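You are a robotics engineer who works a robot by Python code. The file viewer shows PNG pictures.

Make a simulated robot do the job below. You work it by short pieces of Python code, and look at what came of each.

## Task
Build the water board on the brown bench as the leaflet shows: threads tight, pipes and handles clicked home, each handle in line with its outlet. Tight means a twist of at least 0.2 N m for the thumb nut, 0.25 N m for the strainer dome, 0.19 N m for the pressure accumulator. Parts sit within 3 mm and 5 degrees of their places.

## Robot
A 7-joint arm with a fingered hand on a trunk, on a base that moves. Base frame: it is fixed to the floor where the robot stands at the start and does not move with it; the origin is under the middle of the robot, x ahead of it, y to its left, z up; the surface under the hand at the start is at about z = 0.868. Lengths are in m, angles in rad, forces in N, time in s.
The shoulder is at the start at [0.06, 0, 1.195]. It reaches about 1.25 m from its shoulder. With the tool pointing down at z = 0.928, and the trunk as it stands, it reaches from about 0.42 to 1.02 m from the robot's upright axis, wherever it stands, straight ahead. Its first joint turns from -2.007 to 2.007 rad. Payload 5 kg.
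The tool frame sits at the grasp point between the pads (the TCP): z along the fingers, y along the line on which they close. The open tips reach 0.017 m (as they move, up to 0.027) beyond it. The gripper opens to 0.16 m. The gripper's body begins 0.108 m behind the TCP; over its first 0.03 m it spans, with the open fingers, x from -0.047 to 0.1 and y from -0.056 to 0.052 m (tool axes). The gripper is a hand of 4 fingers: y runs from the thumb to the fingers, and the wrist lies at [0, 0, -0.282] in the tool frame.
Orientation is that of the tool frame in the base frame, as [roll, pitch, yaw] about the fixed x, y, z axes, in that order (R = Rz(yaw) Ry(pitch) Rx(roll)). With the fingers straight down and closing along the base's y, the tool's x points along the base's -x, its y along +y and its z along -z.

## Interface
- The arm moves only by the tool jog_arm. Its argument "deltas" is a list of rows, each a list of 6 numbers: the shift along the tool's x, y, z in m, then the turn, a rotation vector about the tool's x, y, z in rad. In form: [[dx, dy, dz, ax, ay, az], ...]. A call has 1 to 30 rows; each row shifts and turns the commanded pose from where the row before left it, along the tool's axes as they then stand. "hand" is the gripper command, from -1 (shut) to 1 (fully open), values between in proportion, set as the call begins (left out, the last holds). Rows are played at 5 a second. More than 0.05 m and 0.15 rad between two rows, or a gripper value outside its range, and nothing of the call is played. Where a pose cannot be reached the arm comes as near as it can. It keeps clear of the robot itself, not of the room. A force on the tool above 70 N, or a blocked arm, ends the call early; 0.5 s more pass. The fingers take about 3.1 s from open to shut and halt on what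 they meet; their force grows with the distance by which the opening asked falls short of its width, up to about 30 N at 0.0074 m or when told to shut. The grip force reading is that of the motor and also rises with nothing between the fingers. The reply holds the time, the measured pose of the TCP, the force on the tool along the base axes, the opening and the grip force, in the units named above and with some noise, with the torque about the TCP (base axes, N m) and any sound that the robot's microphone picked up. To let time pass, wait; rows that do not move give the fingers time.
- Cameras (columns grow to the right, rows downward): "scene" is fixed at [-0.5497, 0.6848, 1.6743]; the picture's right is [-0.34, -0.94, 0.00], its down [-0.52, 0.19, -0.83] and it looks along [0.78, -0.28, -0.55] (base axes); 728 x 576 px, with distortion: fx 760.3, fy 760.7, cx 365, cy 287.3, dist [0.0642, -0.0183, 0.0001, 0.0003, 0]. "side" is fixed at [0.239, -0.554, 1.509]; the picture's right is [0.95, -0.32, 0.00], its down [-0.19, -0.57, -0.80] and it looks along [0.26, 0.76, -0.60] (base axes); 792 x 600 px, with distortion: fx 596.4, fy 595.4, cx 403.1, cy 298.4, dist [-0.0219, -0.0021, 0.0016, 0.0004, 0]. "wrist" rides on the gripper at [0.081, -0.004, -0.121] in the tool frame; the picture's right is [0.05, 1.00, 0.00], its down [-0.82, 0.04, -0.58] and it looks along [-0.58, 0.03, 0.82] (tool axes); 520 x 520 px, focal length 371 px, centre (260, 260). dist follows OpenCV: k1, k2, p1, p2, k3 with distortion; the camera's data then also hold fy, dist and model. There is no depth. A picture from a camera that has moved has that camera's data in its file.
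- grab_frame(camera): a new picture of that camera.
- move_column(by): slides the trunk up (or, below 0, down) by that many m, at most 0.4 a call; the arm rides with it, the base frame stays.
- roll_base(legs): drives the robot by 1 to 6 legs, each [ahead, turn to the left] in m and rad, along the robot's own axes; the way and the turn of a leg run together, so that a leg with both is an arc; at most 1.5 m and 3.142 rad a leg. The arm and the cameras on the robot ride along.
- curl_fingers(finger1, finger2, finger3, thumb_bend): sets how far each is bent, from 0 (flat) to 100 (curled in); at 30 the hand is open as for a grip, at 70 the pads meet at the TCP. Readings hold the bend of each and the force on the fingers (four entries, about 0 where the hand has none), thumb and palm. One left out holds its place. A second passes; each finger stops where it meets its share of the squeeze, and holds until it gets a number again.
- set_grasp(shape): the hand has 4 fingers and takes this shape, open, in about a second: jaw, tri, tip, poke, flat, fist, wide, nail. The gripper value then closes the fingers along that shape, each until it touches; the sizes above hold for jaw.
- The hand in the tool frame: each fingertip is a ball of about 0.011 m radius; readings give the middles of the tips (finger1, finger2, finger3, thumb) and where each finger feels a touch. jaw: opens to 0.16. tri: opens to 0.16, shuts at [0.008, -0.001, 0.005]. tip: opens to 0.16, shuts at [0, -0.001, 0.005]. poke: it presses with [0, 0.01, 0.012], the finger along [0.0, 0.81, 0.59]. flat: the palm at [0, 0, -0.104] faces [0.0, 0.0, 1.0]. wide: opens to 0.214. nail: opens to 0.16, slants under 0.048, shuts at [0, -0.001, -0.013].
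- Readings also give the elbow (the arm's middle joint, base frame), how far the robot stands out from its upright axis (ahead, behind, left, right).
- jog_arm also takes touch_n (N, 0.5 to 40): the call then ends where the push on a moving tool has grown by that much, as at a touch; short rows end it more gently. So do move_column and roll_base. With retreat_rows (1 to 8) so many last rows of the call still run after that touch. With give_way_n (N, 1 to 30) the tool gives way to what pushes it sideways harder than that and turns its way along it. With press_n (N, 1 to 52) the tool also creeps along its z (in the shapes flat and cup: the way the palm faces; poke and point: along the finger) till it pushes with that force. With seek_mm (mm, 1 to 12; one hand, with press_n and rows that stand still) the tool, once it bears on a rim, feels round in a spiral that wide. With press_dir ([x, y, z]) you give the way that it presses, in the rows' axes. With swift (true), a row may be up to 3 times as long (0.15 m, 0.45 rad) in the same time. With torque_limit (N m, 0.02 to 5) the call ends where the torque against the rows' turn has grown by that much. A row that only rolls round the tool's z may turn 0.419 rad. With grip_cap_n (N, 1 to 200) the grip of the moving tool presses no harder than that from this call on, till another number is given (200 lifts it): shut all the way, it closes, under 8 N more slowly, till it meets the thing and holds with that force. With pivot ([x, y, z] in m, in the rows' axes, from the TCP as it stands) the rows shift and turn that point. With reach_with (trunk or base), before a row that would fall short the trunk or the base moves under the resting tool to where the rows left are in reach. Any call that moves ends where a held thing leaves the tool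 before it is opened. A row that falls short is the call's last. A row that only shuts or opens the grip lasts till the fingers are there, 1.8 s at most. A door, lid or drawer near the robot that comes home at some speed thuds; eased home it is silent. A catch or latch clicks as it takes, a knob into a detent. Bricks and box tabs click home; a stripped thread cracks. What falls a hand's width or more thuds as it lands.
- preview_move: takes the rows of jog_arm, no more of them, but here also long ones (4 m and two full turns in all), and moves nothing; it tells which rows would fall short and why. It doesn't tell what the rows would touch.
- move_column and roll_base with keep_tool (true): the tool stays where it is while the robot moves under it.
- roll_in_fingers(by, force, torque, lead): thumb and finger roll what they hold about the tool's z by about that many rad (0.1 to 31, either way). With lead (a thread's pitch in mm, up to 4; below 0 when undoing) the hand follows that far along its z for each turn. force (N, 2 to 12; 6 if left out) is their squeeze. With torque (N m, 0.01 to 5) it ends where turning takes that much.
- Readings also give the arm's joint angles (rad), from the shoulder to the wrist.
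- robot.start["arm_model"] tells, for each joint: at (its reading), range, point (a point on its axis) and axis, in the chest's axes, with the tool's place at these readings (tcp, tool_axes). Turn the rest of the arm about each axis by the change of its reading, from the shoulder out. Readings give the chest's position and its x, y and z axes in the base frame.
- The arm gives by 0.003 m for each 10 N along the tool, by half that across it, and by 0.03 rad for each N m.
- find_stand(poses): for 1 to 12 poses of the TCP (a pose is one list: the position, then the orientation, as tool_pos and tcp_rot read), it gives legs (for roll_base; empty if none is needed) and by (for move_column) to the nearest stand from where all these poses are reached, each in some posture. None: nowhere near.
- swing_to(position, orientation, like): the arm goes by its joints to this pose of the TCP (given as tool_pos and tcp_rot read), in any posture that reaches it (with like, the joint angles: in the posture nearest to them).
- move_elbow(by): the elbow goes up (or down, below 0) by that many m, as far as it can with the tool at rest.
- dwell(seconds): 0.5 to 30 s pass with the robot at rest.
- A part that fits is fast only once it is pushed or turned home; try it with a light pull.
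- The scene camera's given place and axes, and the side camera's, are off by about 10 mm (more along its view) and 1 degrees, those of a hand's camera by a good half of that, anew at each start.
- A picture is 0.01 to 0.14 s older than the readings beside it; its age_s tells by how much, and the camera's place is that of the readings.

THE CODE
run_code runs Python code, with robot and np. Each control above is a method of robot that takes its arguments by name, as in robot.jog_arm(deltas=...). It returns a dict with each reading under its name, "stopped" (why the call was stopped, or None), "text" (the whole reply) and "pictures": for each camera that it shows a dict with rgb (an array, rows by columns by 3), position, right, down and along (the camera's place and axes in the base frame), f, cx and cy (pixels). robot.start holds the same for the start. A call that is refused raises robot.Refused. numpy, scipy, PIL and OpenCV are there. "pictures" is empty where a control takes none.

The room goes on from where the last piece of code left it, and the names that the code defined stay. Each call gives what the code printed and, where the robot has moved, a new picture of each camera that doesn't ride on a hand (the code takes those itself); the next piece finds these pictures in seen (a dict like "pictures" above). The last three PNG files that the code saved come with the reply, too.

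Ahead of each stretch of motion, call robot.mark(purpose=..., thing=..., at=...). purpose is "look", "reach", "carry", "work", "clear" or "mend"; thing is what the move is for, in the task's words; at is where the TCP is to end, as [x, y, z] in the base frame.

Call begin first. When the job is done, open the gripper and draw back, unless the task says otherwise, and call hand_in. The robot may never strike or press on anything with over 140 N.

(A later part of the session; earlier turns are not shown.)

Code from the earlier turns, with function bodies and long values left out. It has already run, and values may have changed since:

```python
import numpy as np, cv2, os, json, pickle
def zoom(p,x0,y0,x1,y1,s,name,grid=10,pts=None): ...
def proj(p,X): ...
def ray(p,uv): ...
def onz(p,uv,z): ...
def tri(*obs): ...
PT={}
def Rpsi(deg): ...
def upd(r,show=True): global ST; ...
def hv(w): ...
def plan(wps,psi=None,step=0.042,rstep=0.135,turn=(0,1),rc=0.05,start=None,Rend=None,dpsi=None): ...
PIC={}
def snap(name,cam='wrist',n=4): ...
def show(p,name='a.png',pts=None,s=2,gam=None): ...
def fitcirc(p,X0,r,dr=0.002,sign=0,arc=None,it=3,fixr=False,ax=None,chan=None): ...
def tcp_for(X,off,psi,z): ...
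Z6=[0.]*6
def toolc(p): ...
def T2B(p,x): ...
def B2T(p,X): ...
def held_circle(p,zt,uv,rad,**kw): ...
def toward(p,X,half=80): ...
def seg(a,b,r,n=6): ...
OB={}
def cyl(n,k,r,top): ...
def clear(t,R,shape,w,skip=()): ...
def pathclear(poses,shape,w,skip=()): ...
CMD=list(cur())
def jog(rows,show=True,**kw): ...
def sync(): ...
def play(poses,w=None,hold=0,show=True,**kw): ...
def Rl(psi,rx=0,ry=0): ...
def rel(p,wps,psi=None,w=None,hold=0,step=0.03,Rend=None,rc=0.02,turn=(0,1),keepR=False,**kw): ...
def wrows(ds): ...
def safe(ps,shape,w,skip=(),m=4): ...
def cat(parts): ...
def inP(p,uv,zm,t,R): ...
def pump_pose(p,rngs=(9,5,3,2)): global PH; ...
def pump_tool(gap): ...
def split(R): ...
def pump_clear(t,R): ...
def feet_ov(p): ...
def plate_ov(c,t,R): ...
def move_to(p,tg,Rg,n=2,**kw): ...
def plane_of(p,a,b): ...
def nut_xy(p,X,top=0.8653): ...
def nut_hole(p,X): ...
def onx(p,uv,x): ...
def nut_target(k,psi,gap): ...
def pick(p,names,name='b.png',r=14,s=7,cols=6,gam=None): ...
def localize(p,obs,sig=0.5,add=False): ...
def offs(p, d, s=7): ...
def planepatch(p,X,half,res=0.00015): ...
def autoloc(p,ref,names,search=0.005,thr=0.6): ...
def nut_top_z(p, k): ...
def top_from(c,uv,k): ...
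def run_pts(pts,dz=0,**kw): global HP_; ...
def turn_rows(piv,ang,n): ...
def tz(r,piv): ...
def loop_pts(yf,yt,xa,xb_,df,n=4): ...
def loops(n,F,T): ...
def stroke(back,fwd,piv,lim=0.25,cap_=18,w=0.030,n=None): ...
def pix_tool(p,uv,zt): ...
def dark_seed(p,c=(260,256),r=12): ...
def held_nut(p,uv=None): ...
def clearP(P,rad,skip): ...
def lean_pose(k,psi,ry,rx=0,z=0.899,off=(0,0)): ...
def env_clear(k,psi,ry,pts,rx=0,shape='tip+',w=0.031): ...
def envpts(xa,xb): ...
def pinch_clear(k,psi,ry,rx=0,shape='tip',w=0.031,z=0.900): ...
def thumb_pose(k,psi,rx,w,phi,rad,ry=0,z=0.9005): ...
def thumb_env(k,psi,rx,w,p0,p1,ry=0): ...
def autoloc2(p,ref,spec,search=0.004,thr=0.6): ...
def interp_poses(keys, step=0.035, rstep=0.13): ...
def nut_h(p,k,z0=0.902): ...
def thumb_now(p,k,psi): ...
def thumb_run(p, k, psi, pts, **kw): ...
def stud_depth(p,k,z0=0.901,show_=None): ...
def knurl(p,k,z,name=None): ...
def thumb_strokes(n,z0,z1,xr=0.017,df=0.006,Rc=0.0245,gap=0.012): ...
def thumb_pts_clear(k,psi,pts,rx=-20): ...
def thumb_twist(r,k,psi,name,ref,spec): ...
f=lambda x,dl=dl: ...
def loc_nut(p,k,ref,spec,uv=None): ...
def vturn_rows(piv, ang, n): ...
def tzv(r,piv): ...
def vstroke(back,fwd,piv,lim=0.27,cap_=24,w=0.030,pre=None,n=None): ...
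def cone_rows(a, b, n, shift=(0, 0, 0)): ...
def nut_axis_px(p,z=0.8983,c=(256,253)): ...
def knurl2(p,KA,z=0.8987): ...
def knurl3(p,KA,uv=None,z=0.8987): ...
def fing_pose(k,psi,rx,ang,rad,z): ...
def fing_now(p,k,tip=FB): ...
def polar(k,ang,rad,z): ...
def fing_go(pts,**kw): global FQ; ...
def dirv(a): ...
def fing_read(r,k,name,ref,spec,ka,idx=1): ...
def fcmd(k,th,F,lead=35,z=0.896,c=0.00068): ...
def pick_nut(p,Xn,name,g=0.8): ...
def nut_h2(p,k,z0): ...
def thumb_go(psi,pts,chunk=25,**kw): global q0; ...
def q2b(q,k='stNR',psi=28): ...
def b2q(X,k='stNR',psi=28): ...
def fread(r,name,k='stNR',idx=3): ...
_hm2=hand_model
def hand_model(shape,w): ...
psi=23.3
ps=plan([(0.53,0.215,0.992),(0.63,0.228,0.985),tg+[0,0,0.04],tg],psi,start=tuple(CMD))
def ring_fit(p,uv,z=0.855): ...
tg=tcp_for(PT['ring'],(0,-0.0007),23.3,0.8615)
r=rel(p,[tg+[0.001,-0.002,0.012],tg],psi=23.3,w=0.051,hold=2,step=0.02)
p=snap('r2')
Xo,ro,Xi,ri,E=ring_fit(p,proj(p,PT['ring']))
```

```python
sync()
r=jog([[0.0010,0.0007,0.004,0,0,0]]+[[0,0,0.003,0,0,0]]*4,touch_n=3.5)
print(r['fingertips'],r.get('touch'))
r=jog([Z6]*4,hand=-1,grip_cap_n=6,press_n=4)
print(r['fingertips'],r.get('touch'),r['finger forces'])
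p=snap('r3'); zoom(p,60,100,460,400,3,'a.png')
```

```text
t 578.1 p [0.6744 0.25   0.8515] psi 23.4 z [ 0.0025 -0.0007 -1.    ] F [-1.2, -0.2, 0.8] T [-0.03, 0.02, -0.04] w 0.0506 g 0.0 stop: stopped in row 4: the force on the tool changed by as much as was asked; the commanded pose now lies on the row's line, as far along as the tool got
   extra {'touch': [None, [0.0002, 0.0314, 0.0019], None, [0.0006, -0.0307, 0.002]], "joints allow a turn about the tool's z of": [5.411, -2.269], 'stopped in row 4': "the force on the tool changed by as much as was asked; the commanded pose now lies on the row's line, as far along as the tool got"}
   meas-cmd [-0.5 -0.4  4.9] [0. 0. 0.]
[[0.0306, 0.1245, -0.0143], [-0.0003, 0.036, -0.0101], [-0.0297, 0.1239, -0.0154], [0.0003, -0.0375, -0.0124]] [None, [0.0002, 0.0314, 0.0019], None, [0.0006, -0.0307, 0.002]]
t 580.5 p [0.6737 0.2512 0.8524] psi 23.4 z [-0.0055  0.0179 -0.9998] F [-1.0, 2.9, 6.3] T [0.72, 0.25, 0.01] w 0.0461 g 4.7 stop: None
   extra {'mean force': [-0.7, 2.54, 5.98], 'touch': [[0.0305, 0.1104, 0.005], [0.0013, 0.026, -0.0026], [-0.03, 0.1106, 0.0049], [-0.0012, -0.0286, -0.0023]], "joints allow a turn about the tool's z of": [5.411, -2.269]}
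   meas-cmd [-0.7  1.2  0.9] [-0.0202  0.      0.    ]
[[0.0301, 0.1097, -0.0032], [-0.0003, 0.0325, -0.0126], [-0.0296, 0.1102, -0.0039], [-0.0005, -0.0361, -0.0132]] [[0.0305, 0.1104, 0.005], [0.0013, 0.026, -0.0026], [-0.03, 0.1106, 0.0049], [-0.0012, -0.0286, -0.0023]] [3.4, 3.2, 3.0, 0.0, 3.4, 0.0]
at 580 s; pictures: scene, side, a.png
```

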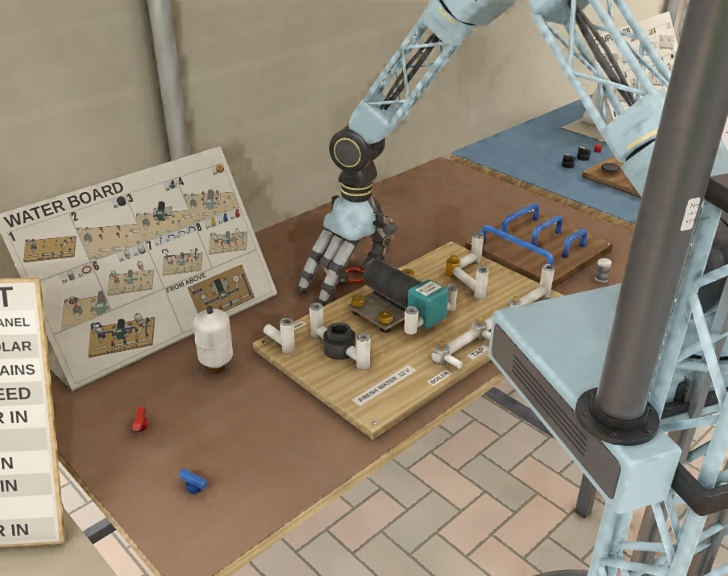

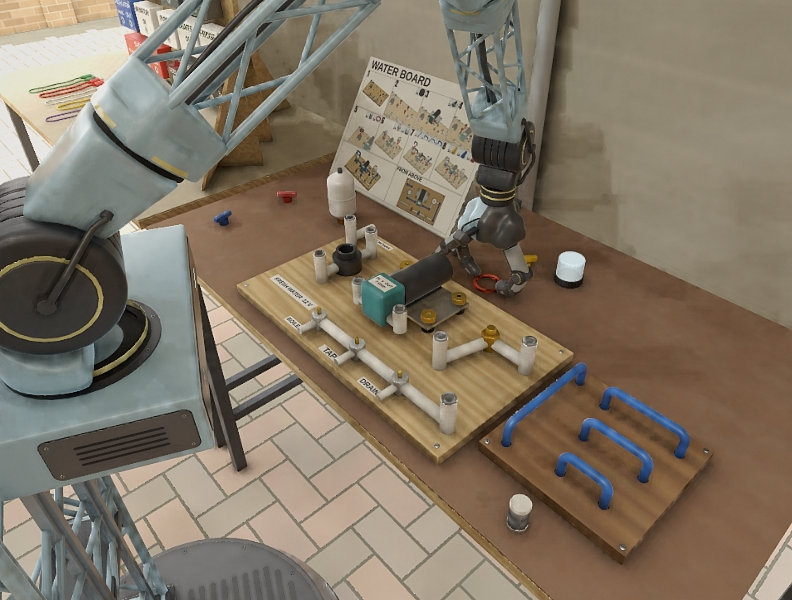

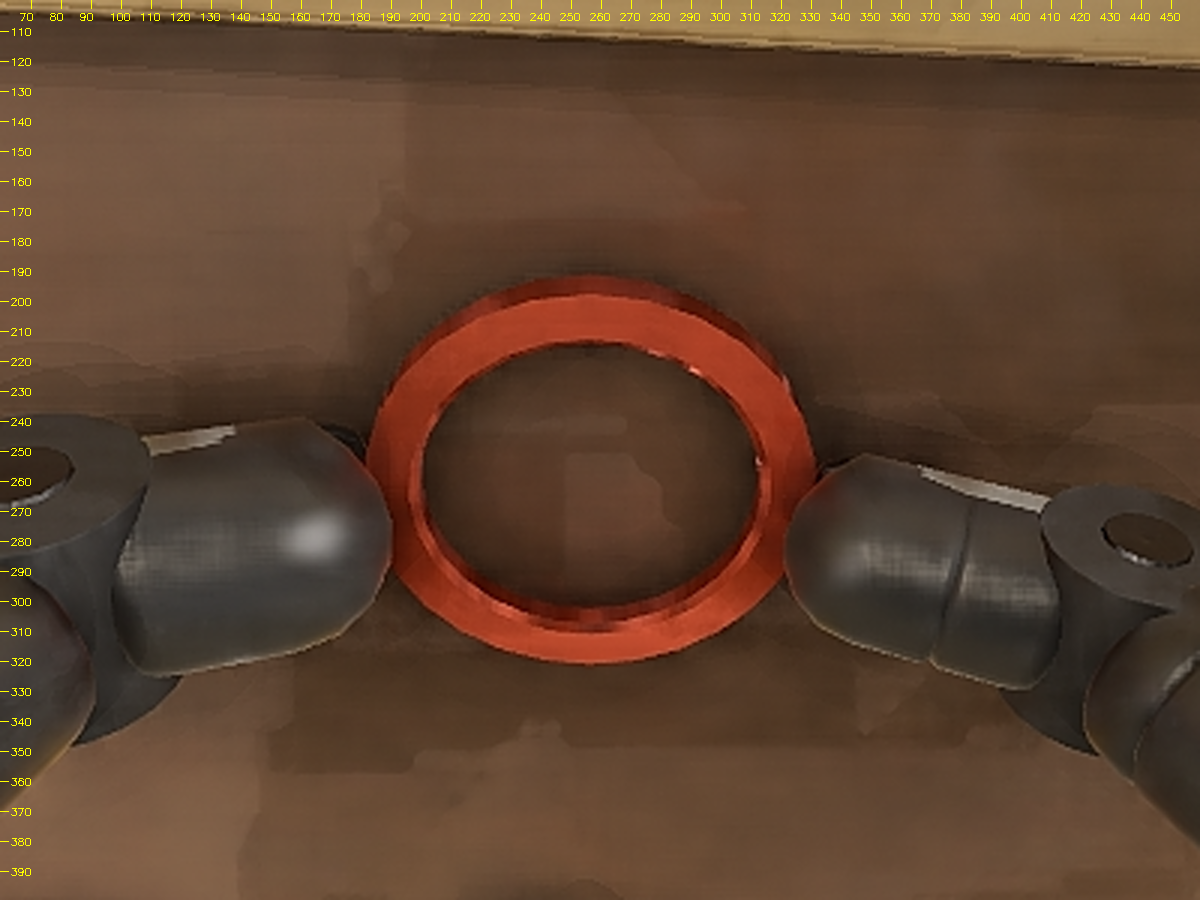

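```python
robot.mark(purpose='carry',thing='O-ring',at=[float(PT['str'][0]),float(PT['str'][1]),0.90])
sync(); CMD[1]=Rpsi(23.4)
r=jog(wrows([(0,0,0.004),(0,0,0.007),(0,0,0.008)])+[Z6]*2)
print(r['fingertips'],r.get('touch'),r['finger forces'])
p=snap('r4'); zoom(p,60,100,460,400,3,'a.png')
d=snap('d','side',3); u=proj(d,PT['ring']); zoom(d,u[0]-50,u[1]-45,u[0]+50,u[1]+25,8,'b.png')
```

```text
t 581.6 p [0.6752 0.2496 0.8688] psi 23.4 z [-0.0016 -0.0013 -1.    ] F [0.5, 0.0, 1.1] T [0.0, -0.03, 0.04] w 0.0461 g 5.2 stop: None
   extra {'mean force': [-0.23, -0.35, -0.02], 'touch': [None, [0.0012, 0.0258, -0.0025], None, [-0.0011, -0.0279, -0.0019]], "joints allow a turn about the tool's z of": [5.411, -2.269]}
   meas-cmd [ 1.5 -1.6 -2.6] [0.0006 0.002  0.0008]
[[0.0306, 0.104, 0.0004], [-0.0003, 0.0325, -0.0126], [-0.0299, 0.1045, -0.0004], [-0.0005, -0.0361, -0.0132]] [None, [0.0012, 0.0258, -0.0025], None, [-0.0011, -0.0279, -0.0019]] [0.1, 3.3, 0.0, 0.0, 3.3, 0.0]
at 582 s; pictures: scene, side, a.png, b.png
```

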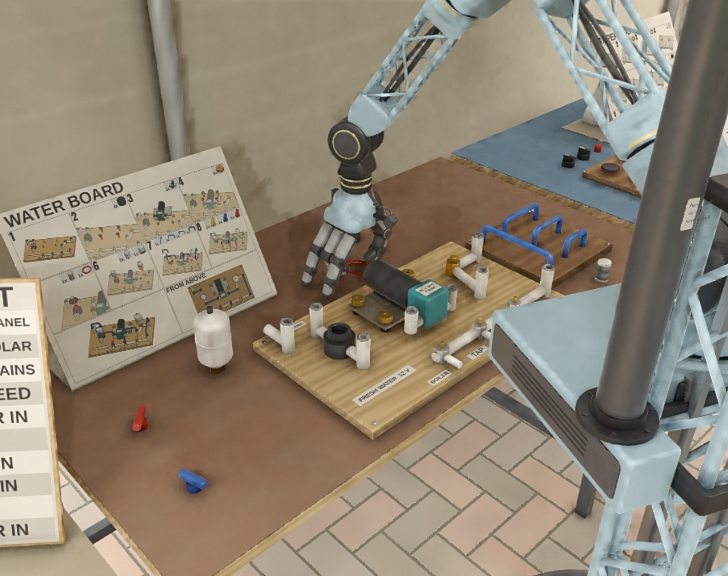

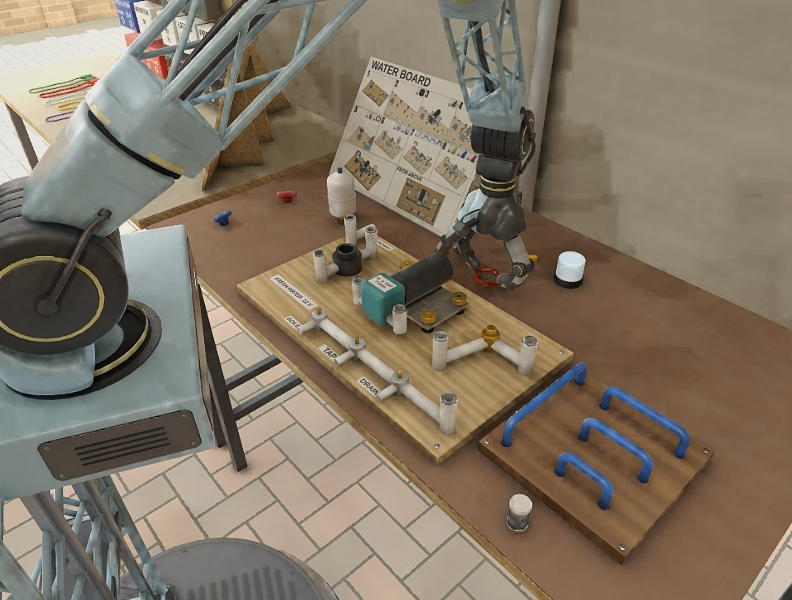

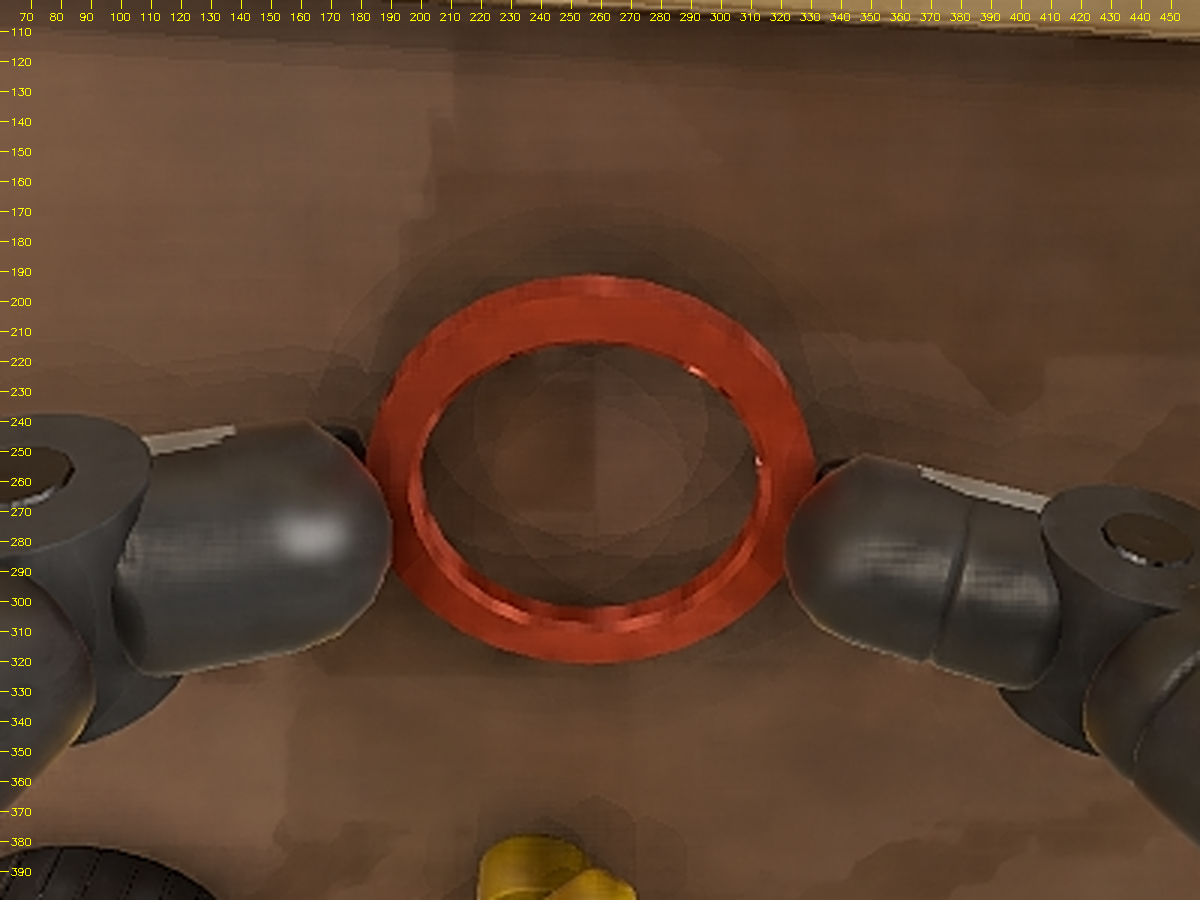

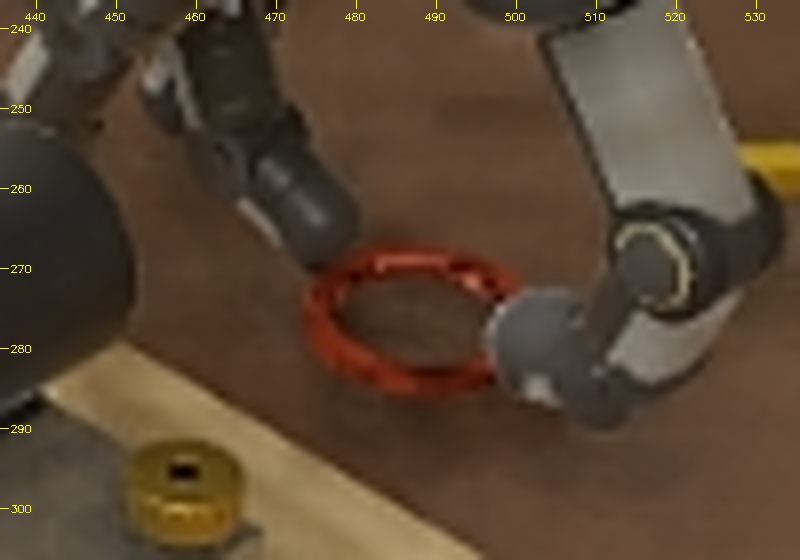

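```python
OB.pop('ring',None)
p=PIC['r4']
c,rr,res,E=held_circle(p,-0.003,(257,261),0.0272,dr=0.0015,chan=(-1,0.7,0.3),arc=(100,260))
print(c,rr,res)
sync(); t0=CMD[0]
for psi in (23.3,28,33): print(psi,clear(np.r_[PT['str'][:2],0.899],Rpsi(psi),'nail',0.05,('neck','str')))
PSI=29
tg=tcp_for(PT['str'],c[:2],PSI,0.923)
ps=plan([t0+[0,0.005,0.06],(0.61,0.29,0.962),tg+[0.015,-0.005,0.035],tg],PSI,start=tuple(CMD),step=0.032,rc=0.04)
safe(ps,'nail',0.047,m=5)
r=play(ps,hold=2)
print(r['fingertips'],r.get('touch'),r['finger forces'])
p=snap('r5'); show(p,'a.png',gam=0.7)
```

```text
[-0.0003 -0.0017 -0.003 ] 0.026810668283941033 0.00010093701997464927
23.3 (8.3, 'sTank')
28 (15.1, 'sTank')
33 (16.5, 'board')
clearance (12.9, 'sTank')
t 584.5 p [0.4316 0.3694 0.925 ] psi 28.9 z [-0.001  -0.0024 -1.    ] F [0.3, 0.2, 0.0] T [0.02, -0.02, -0.01] w 0.0456 g 6.1 stop: None
   extra {'mean force': [0.31, 0.05, -0.97], 'touch': [None, [0.0009, 0.0258, -0.0011], None, [-0.0013, -0.0271, -0.0023]], "joints allow a turn about the tool's z of": [5.236, -2.793]}
   meas-cmd [-0.6  1.6  2. ] [0.0016 0.002  0.0026]
   err mm [-0.6  1.6  2. ] rows 12
[[0.0305, 0.0944, 0.0045], [0.0007, 0.0328, -0.0108], [-0.0296, 0.0954, 0.0044], [-0.0005, -0.0361, -0.0132]] [None, [0.0009, 0.0258, -0.0011], None, [-0.0013, -0.0271, -0.0023]] [0.0, 4.6, 0.1, 0.0, 4.5, 0.0]
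at 585 s; pictures: scene, side, a.png
```

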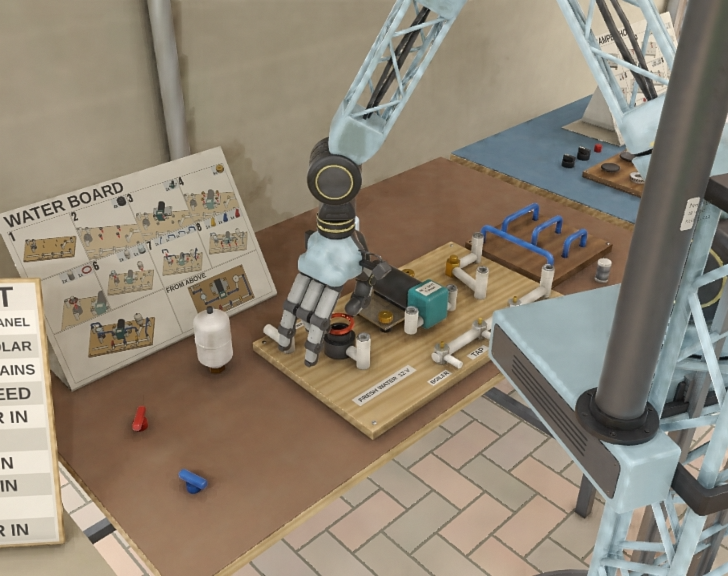

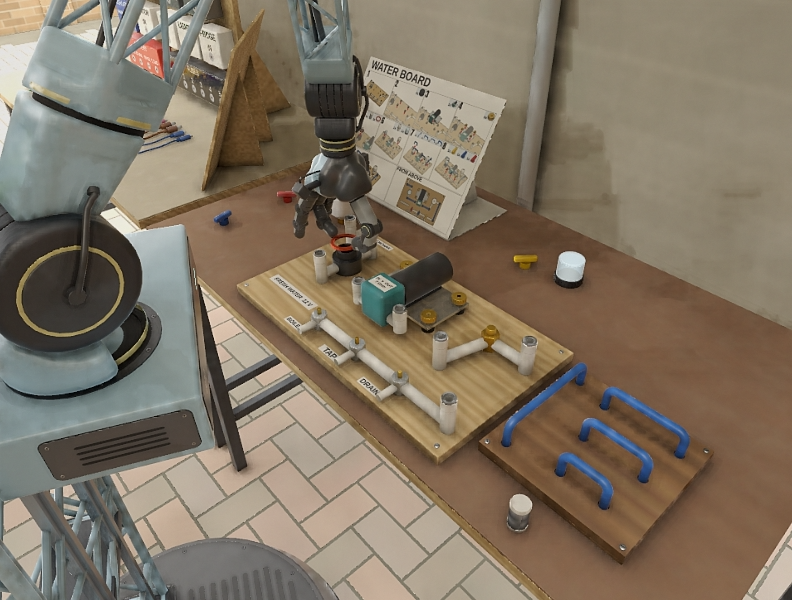

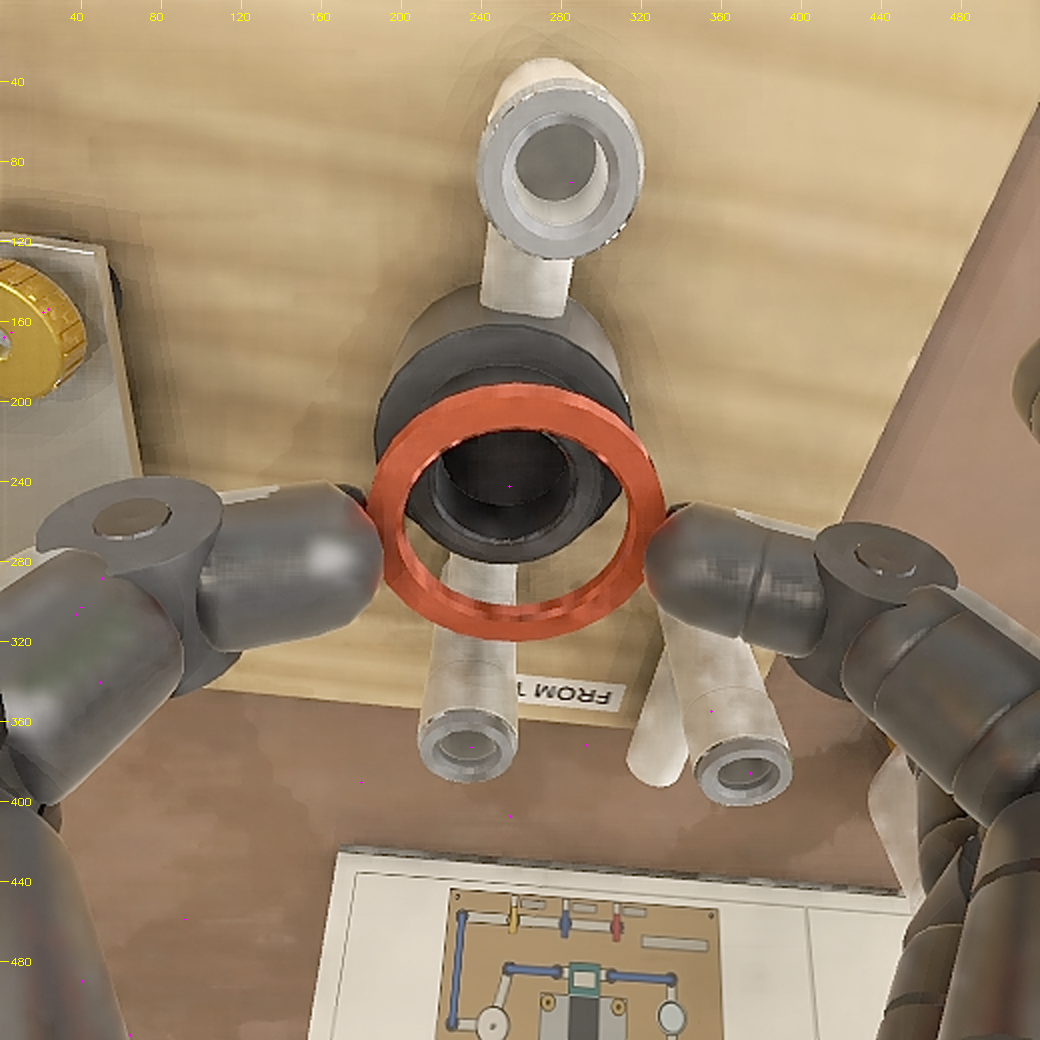

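```python
p=PIC['r5']
def sock_fit(p,k,uv=None,z=0.929,r=0.0078):
    X0=onz(p,uv,z) if uv is not None else np.r_[PT[k][:2],z]
    X,rr,res,E=fitcirc(p,X0,r,dr=0.0012,sign=0,it=4); return X,rr,res,E
EE=[];ob={}
for k,uv in (('sStrOut',(280.5,87)),('sStrIn',(233.5,372.5)),('sTank',(371.5,386))):
    X,rr,res,E=sock_fit(p,k,uv,r=0.0074); print(k,np.round((X-PT[k])*1000,1),round(rr*1000,2),res); EE.append(E); ob[k]=tuple(proj(p,X))
    X2,rr,res,E=fitcirc(p,X,0.0105,dr=0.001,sign=0,it=3); print('   outer',np.round((X2-PT[k])*1000,1),round(rr*1000,2),res); EE.append(E)
obsn=[]
for k in ('n2d','n2e','n2p'):
    q=PIC[k]; X,rr,res,E=fitcirc(q,PT['str'],0.0198,dr=0.0015,sign=0,it=3); Xb,rb,resb,E=fitcirc(q,PT['str'],0.0140,dr=0.001,sign=1,it=3)
    print(k,np.round(X,4),round(rr*1000,2),np.round(Xb,4),round(rb*1000,2),'extra' in q); obsn.append((q,proj(q,X)))
a=toward(p,PT['str'],0)[0]
X0=onz(p,(253,240),0.912)
Xn,rn,res,E=fitcirc(p,X0,0.0198,dr=0.002,sign=1,it=3,arc=(a+130,a+230),fixr=True); EE.append(E); print(np.round(Xn,4),rn,res)
Xb,rb,res,E=fitcirc(p,Xn,0.0135,dr=0.0012,sign=1,it=3,arc=(a+80,a+280)); EE.append(E); print(np.round(Xb,4),rb,res)
Xs,rs,res,E=fitcirc(p,np.r_[Xn[:2],0.898],0.027,dr=0.002,sign=1,it=3,arc=(a-85,a+85)); EE.append(E); print('shoulder',np.round(Xs,4),rs,res)
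q=dict(p); q['rgb']=(255*(p['rgb']/255.)**0.6).astype(np.uint8)
zoom(q,170,130,345,330,6,'a.png',pts=np.vstack(EE)); zoom(q,190,20,400,410,3,'b.png',pts=np.vstack(EE))
```

```text
sStrOut [ 0.4 -1.3 -0. ] 7.86 4.178076601038701e-05
   outer [ 0.5 -1.5 -0. ] 10.65 0.0001408012943943937
sStrIn [-0.7 -1.2 -0.1] 7.63 0.0002613218281118891
   outer [-0.9 -1.2 -0.1] 11.29 0.00013352032569480515
sTank [-0.1 -2.  -0. ] 7.44 0.00022568849431645575
   outer [-0.  -2.5 -0. ] 11.03 0.0002208613655523342
n2d [0.4332 0.3651 0.912 ] 19.51 [0.4335 0.3658 0.912 ] 14.65 True
n2e [0.4332 0.3654 0.912 ] 19.55 [0.4334 0.3662 0.912 ] 14.68 True
n2p [0.4332 0.3654 0.912 ] 19.71 [0.4333 0.366  0.912 ] 14.71 True
[0.4338 0.3654 0.912 ] 0.0198 4.644883325636076e-05
[0.4339 0.3658 0.912 ] 0.01304476077302771 0.00015888335155554364
shoulder [0.4334 0.3651 0.898 ] 0.027661726226030078 8.486983723990718e-05
at 585 s; pictures: a.png, b.png
```

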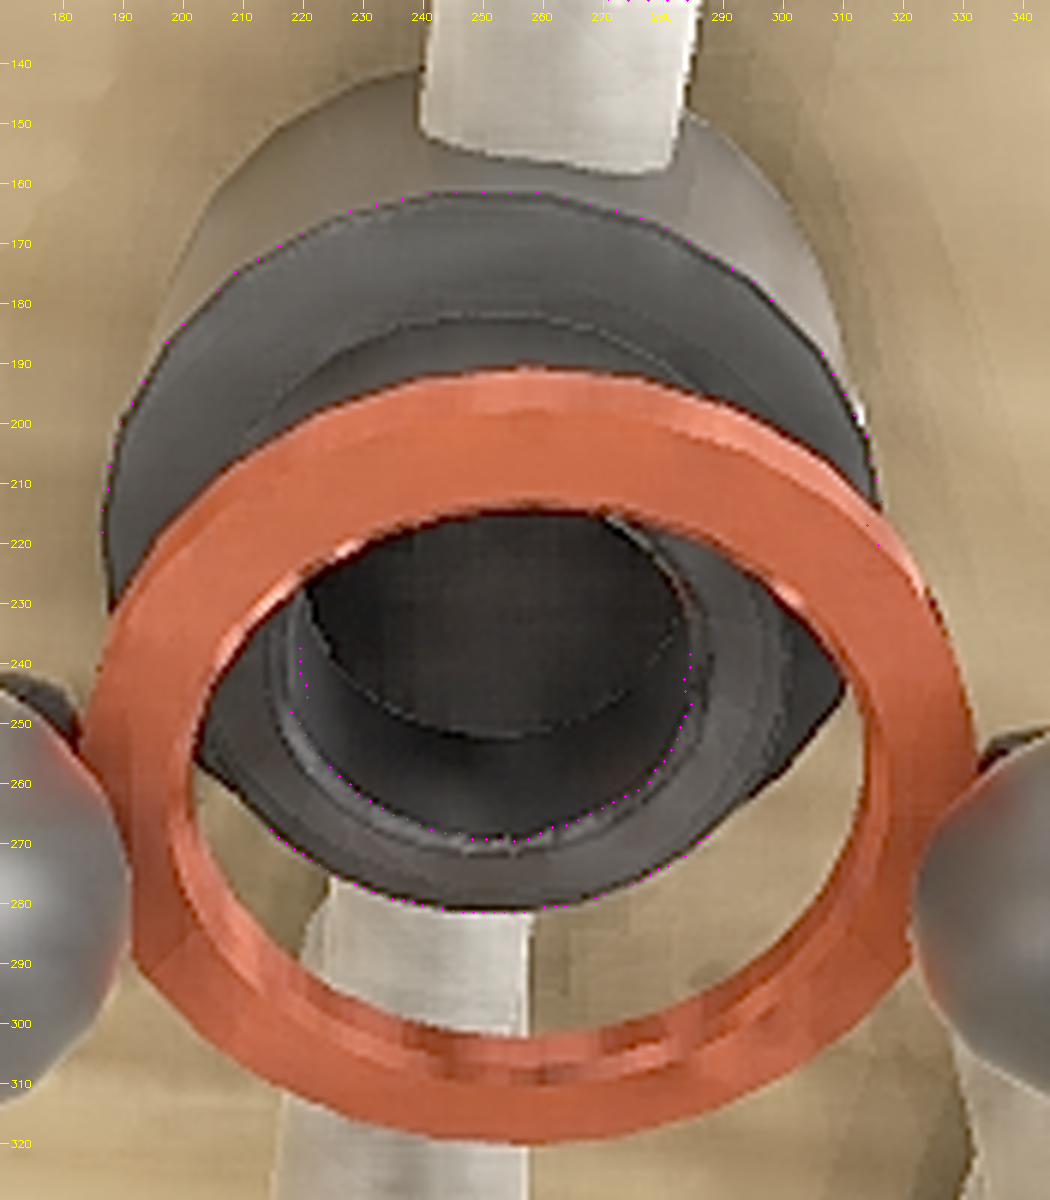

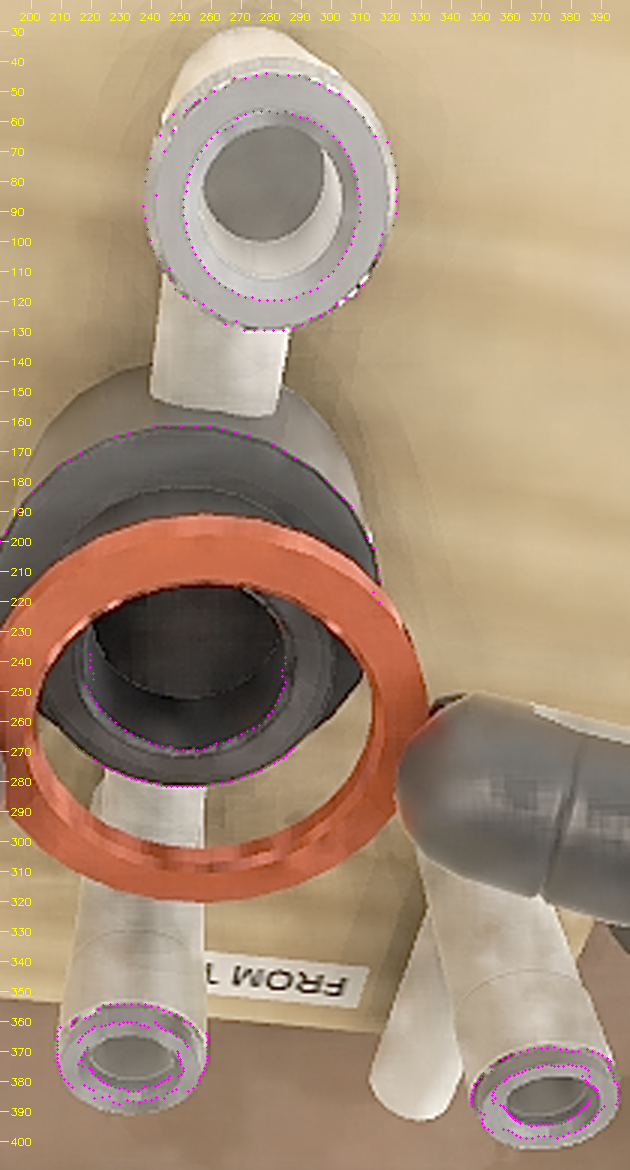

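```python
def ring_in_hand(p,zt=-0.0028):
    t,R=toolc(p); C,d=ray(p,(257.5,260.5)); n=R[:,2]; X=C+d*(((t+n*zt)-C)@n/(d@n))
    Xo,ro,res,E=fitcirc(p,X,0.0270,dr=0.0012,chan=(-1,0.7,0.3),arc=(125,235),fixr=True,ax=(R[:,0],R[:,1]))
    Xb,rb,res,E2=fitcirc(p,X+n*0.005,0.0270,dr=0.0012,chan=(-1,0.7,0.3),arc=(-70,70),fixr=True,ax=(R[:,0],R[:,1]))
    return B2T(p,Xo),B2T(p,Xb),np.r_[E,E2]
def neck_fit(p,z=0.912):
    X0=np.r_[PT['str'][:2],z]; a=toward(p,X0,0)[0]
    Xn,rn,res,E=fitcirc(p,X0,0.0198,dr=0.003,sign=1,it=4,arc=(a+130,a+230),fixr=True)
    return Xn,E
co,cb,E=ring_in_hand(p); print(np.round(co*1000,2),np.round(cb*1000,2))
Xn=np.array([0.4336,0.3653,0.912]); nt=B2T(p,Xn); print(np.round(nt*1000,2))
cR=(co+cb)/2
t,R=toolc(p)
dw=Xn-T2B(p,[cR[0],cR[1],0.0022]); print('world offset',np.round(dw*1000,1))
sync()
d=np.r_[dw[:2]*0.85,dw[2]+0.003]
r=jog(wrows([d*0.6,d*0.4])+[Z6]*2)
p=snap('r6'); co,cb,E=ring_in_hand(p); Xn,E2=neck_fit(p); print(np.round(co*1000,2),np.round(cb*1000,2),np.round(B2T(p,Xn)*1000,2),np.round(Xn,4))
q=dict(p); q['rgb']=(255*(p['rgb']/255.)**0.6).astype(np.uint8)
zoom(q,170,140,345,330,6,'a.png',pts=np.r_[E,E2])
```

```text
[ 0.67 -1.97 -2.8 ] [ 0.94 -1.34  2.2 ]
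[ 0.54 -3.87 13.27]
world offset [  1.3  -1.8 -11.1]
t 585.5 p [0.4336 0.3678 0.9157] psi 28.9 z [-0.001  -0.0024 -1.    ] F [0.3, 0.2, -0.3] T [-0.02, 0.03, -0.03] w 0.0456 g 6.1 stop: None
   extra {'mean force': [0.02, -0.02, -0.02], 'touch': [None, [0.0014, 0.026, -0.0009], None, [-0.0007, -0.0265, -0.0021]], "joints allow a turn about the tool's z of": [5.411, -2.793]}
   meas-cmd [ 0.9 -0.  -1.2] [0. 0. 0.]
[ 0.62 -1.44 -2.8 ] [ 1.03 -1.22  2.2 ] [ 0.8  -1.75  4.06] [0.4324 0.3672 0.912 ]
at 586 s; pictures: scene, side, a.png
```

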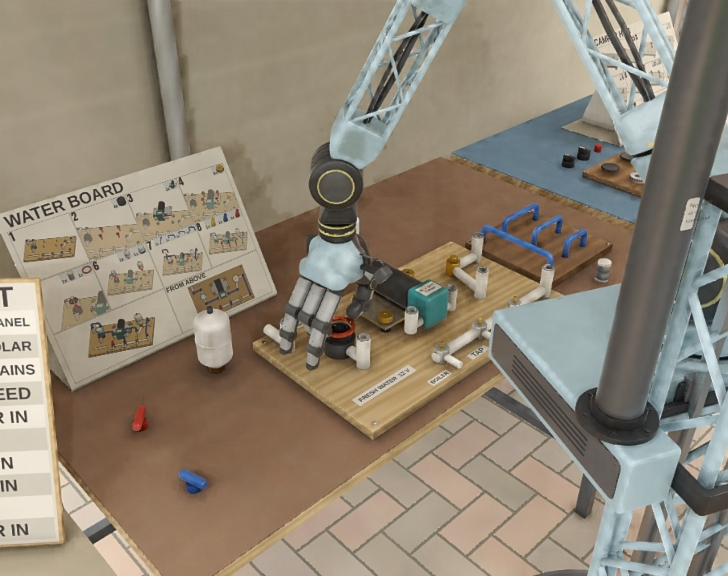

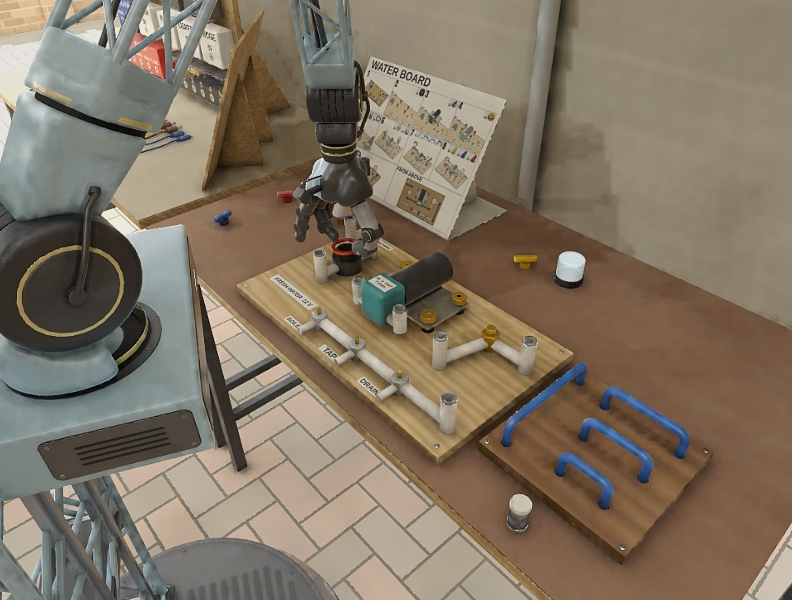

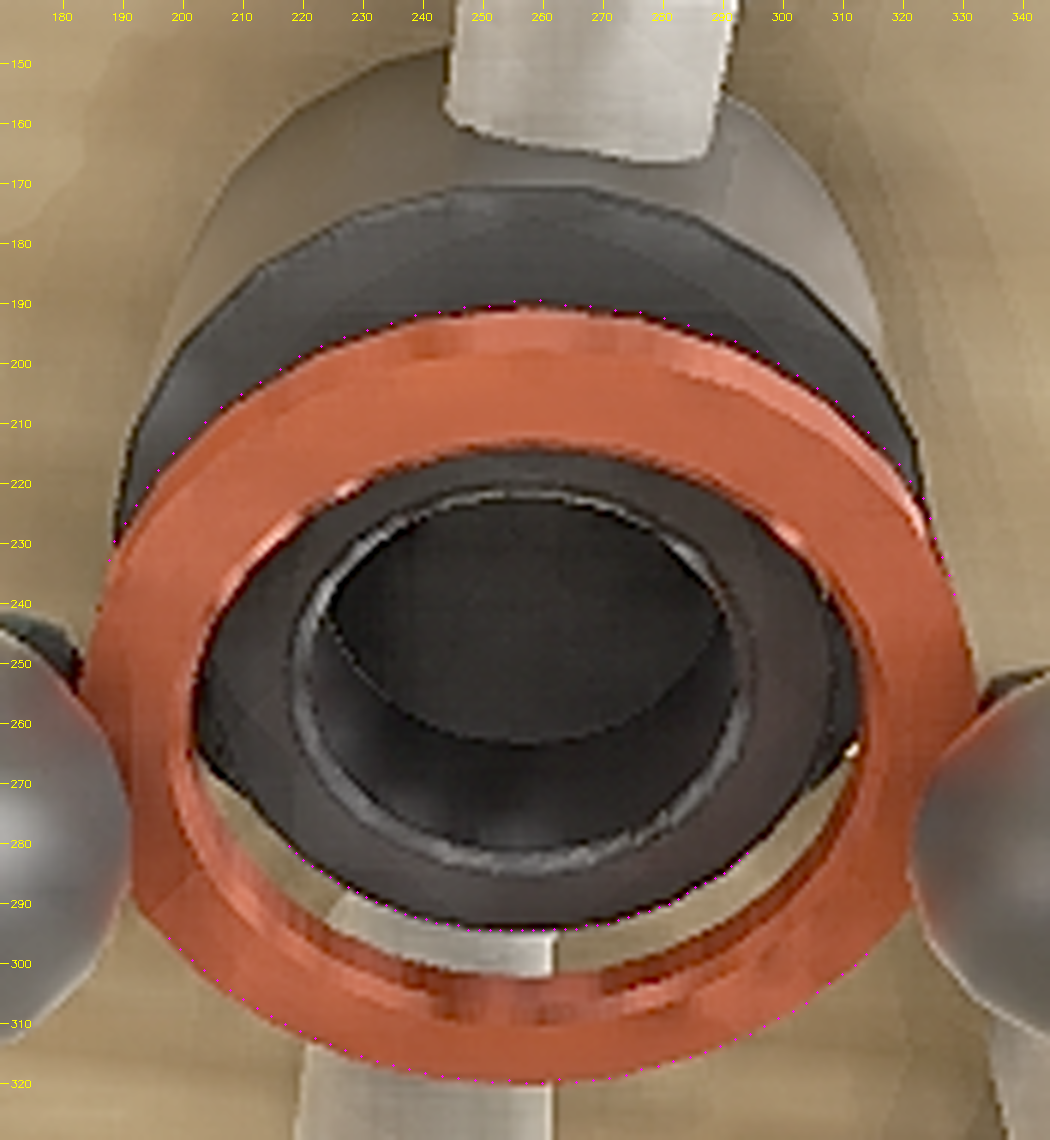

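```python
r=jog([[0,-0.0003,0.002,0,0,0]]+[[0,0,0.003,0,0,0]]*6,touch_n=2.5)
print(r['fingertips'],r.get('touch'),r['finger forces'])
p=snap('r7'); 
q=dict(p); q['rgb']=(255*(p['rgb']/255.)**0.6).astype(np.uint8)
zoom(q,160,150,355,340,5,'a.png')
d=snap('d','side',3); u=proj(d,PT['str']); zoom(d,u[0]-50,u[1]-45,u[0]+50,u[1]+35,8,'b.png')
```

```text
t 587.5 p [0.4339 0.3683 0.8995] psi 28.9 z [-0.0037 -0.0016 -1.    ] F [-0.3, 0.8, 0.6] T [0.02, 0.01, 0.02] w 0.0457 g 5.7 stop: stopped in row 7: the force on the tool changed by as much as was asked; the commanded pose now lies on the row's line, as far along as the tool got
   extra {'touch': [None, [0.0012, 0.026, -0.0026], None, [-0.0011, -0.0281, -0.0024]], "joints allow a turn about the tool's z of": [5.411, -2.793], 'stopped in row 7': "the force on the tool changed by as much as was asked; the commanded pose now lies on the row's line, as far along as the tool got"}
   meas-cmd [0.9 0.8 2.9] [-0.002  0.002 -0.   ]
[[0.0305, 0.0944, 0.0045], [0.0, 0.0313, -0.0124], [-0.0296, 0.0954, 0.0044], [-0.0006, -0.0358, -0.014]] [None, [0.0012, 0.026, -0.0026], None, [-0.0011, -0.0281, -0.0024]] [0.0, 5.1, 0.0, 0.0, 4.6, 0.0]
at 588 s; pictures: scene, side, a.png, b.png
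```

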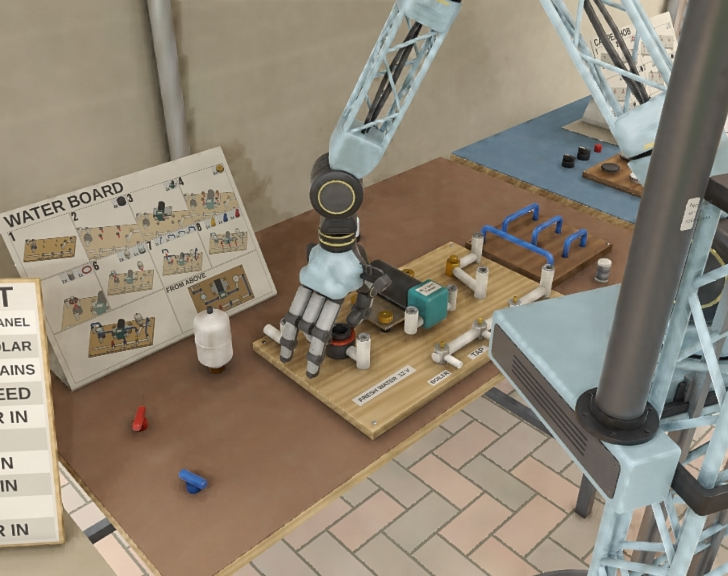

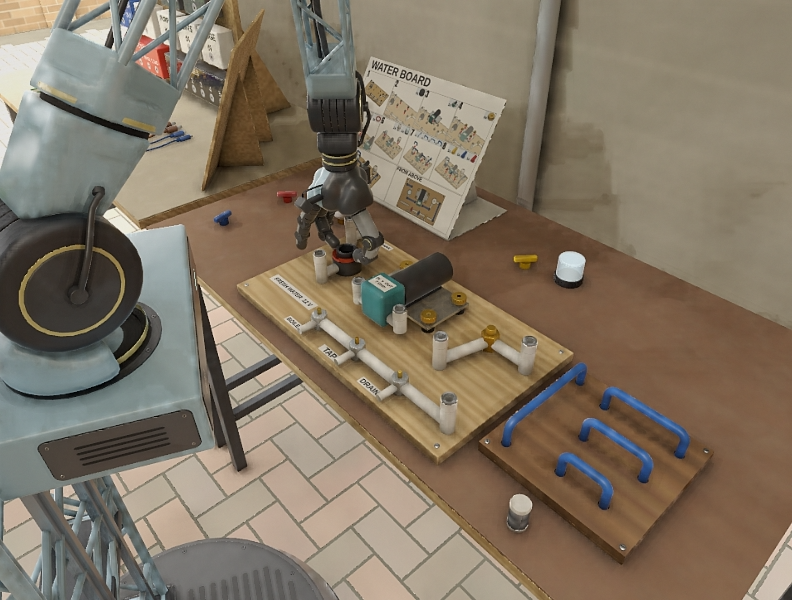

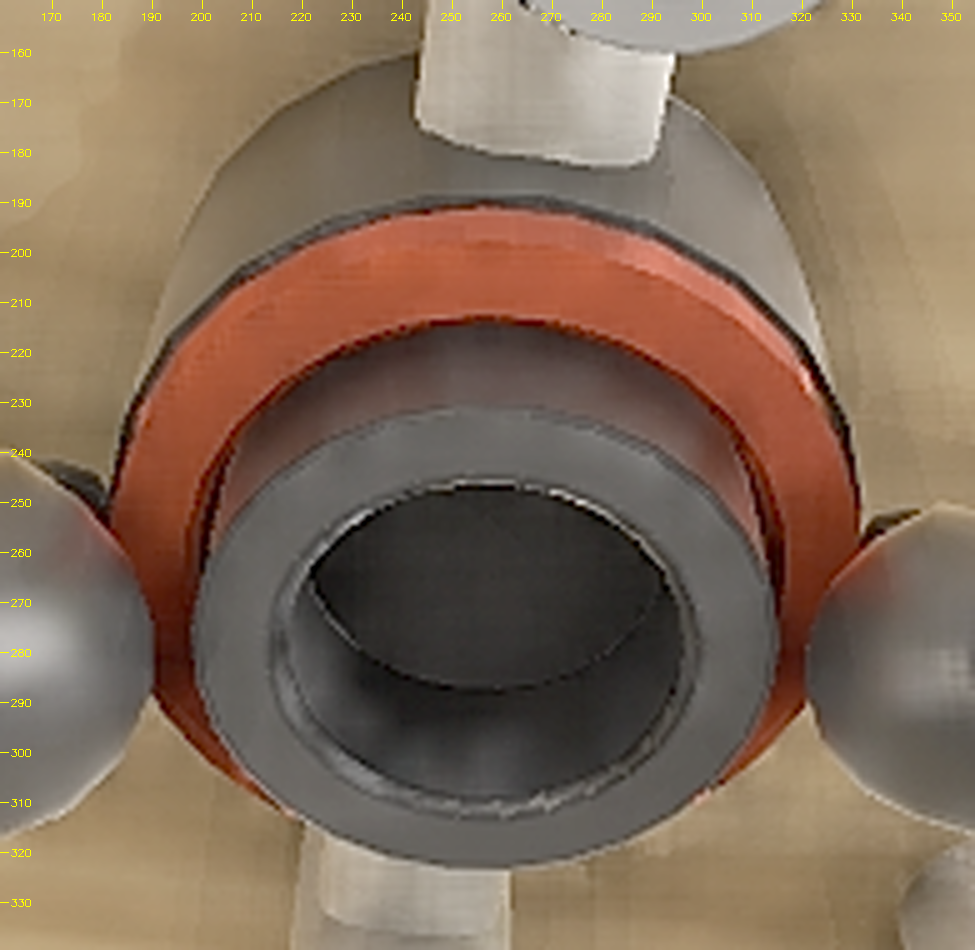

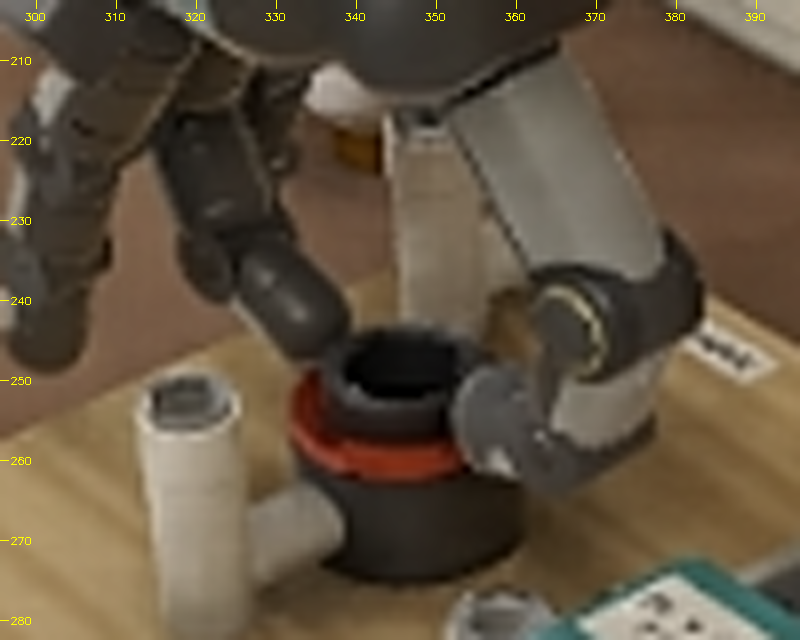

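```python
robot.mark(purpose='clear',thing='O-ring',at=[0.434,0.368,0.94])
sync(); t0=CMD[0].copy()
r=jog(wrows([(0,0,0),(0,0,0.002),(0,0,0.006),(0,0,0.014),(0,0,0.022)]),hand=hv(0.055))
p=snap('r8'); q=dict(p); q['rgb']=(255*(p['rgb']/255.)**0.6).astype(np.uint8); zoom(q,160,100,355,300,5,'b.png')
cyl('oring','str',27.5,903)
PSI=42
print(clear(np.r_[PT['scr'][:2],0.8735],Rpsi(PSI),'nail',0.04,('scr',)))
tg=np.r_[PT['scr'][:2],0.905]
robot.mark(purpose='reach',thing='strainer screen',at=[float(x) for x in tg])
ps=plan([(0.44,0.33,0.985),(0.485,-0.10,0.985),tg+[0,0.008,0.04],tg],PSI,start=tuple(CMD),step=0.046,rc=0.05)
safe(ps,'nail',0.045)
r=play(ps,w=0.040,hold=1)
p=snap('sc1'); show(p,'a.png')
```

```text
t 589.8 p [0.4322 0.3658 0.9439] psi 28.9 z [-0.0019 -0.0006 -1.    ] F [0.2, 0.0, 0.3] T [0.01, 0.01, 0.01] w 0.0547 g 0.0 stop: None
   extra {"joints allow a turn about the tool's z of": [5.411, -2.793]}
   meas-cmd [-1.7 -2.5  0.4] [ 0.    -0.002 -0.   ]
(7.0, 'board')
clearance (14.9, 'sMan')
t 593.4 p [ 0.4942 -0.2159  0.9089] psi 42.0 z [ 0.0033  0.0038 -1.    ] F [-0.4, -0.4, 0.1] T [0.0, -0.03, 0.0] w 0.0399 g 0.1 stop: None
   extra {"joints allow a turn about the tool's z of": [6.283, -1.396]}
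   meas-cmd [-0.6 -1.8  3.9] [-0.0006 -0.005   0.0004]
   err mm [-0.6 -1.8  3.9] rows 15
at 593 s; pictures: scene, side, b.png, a.png
```

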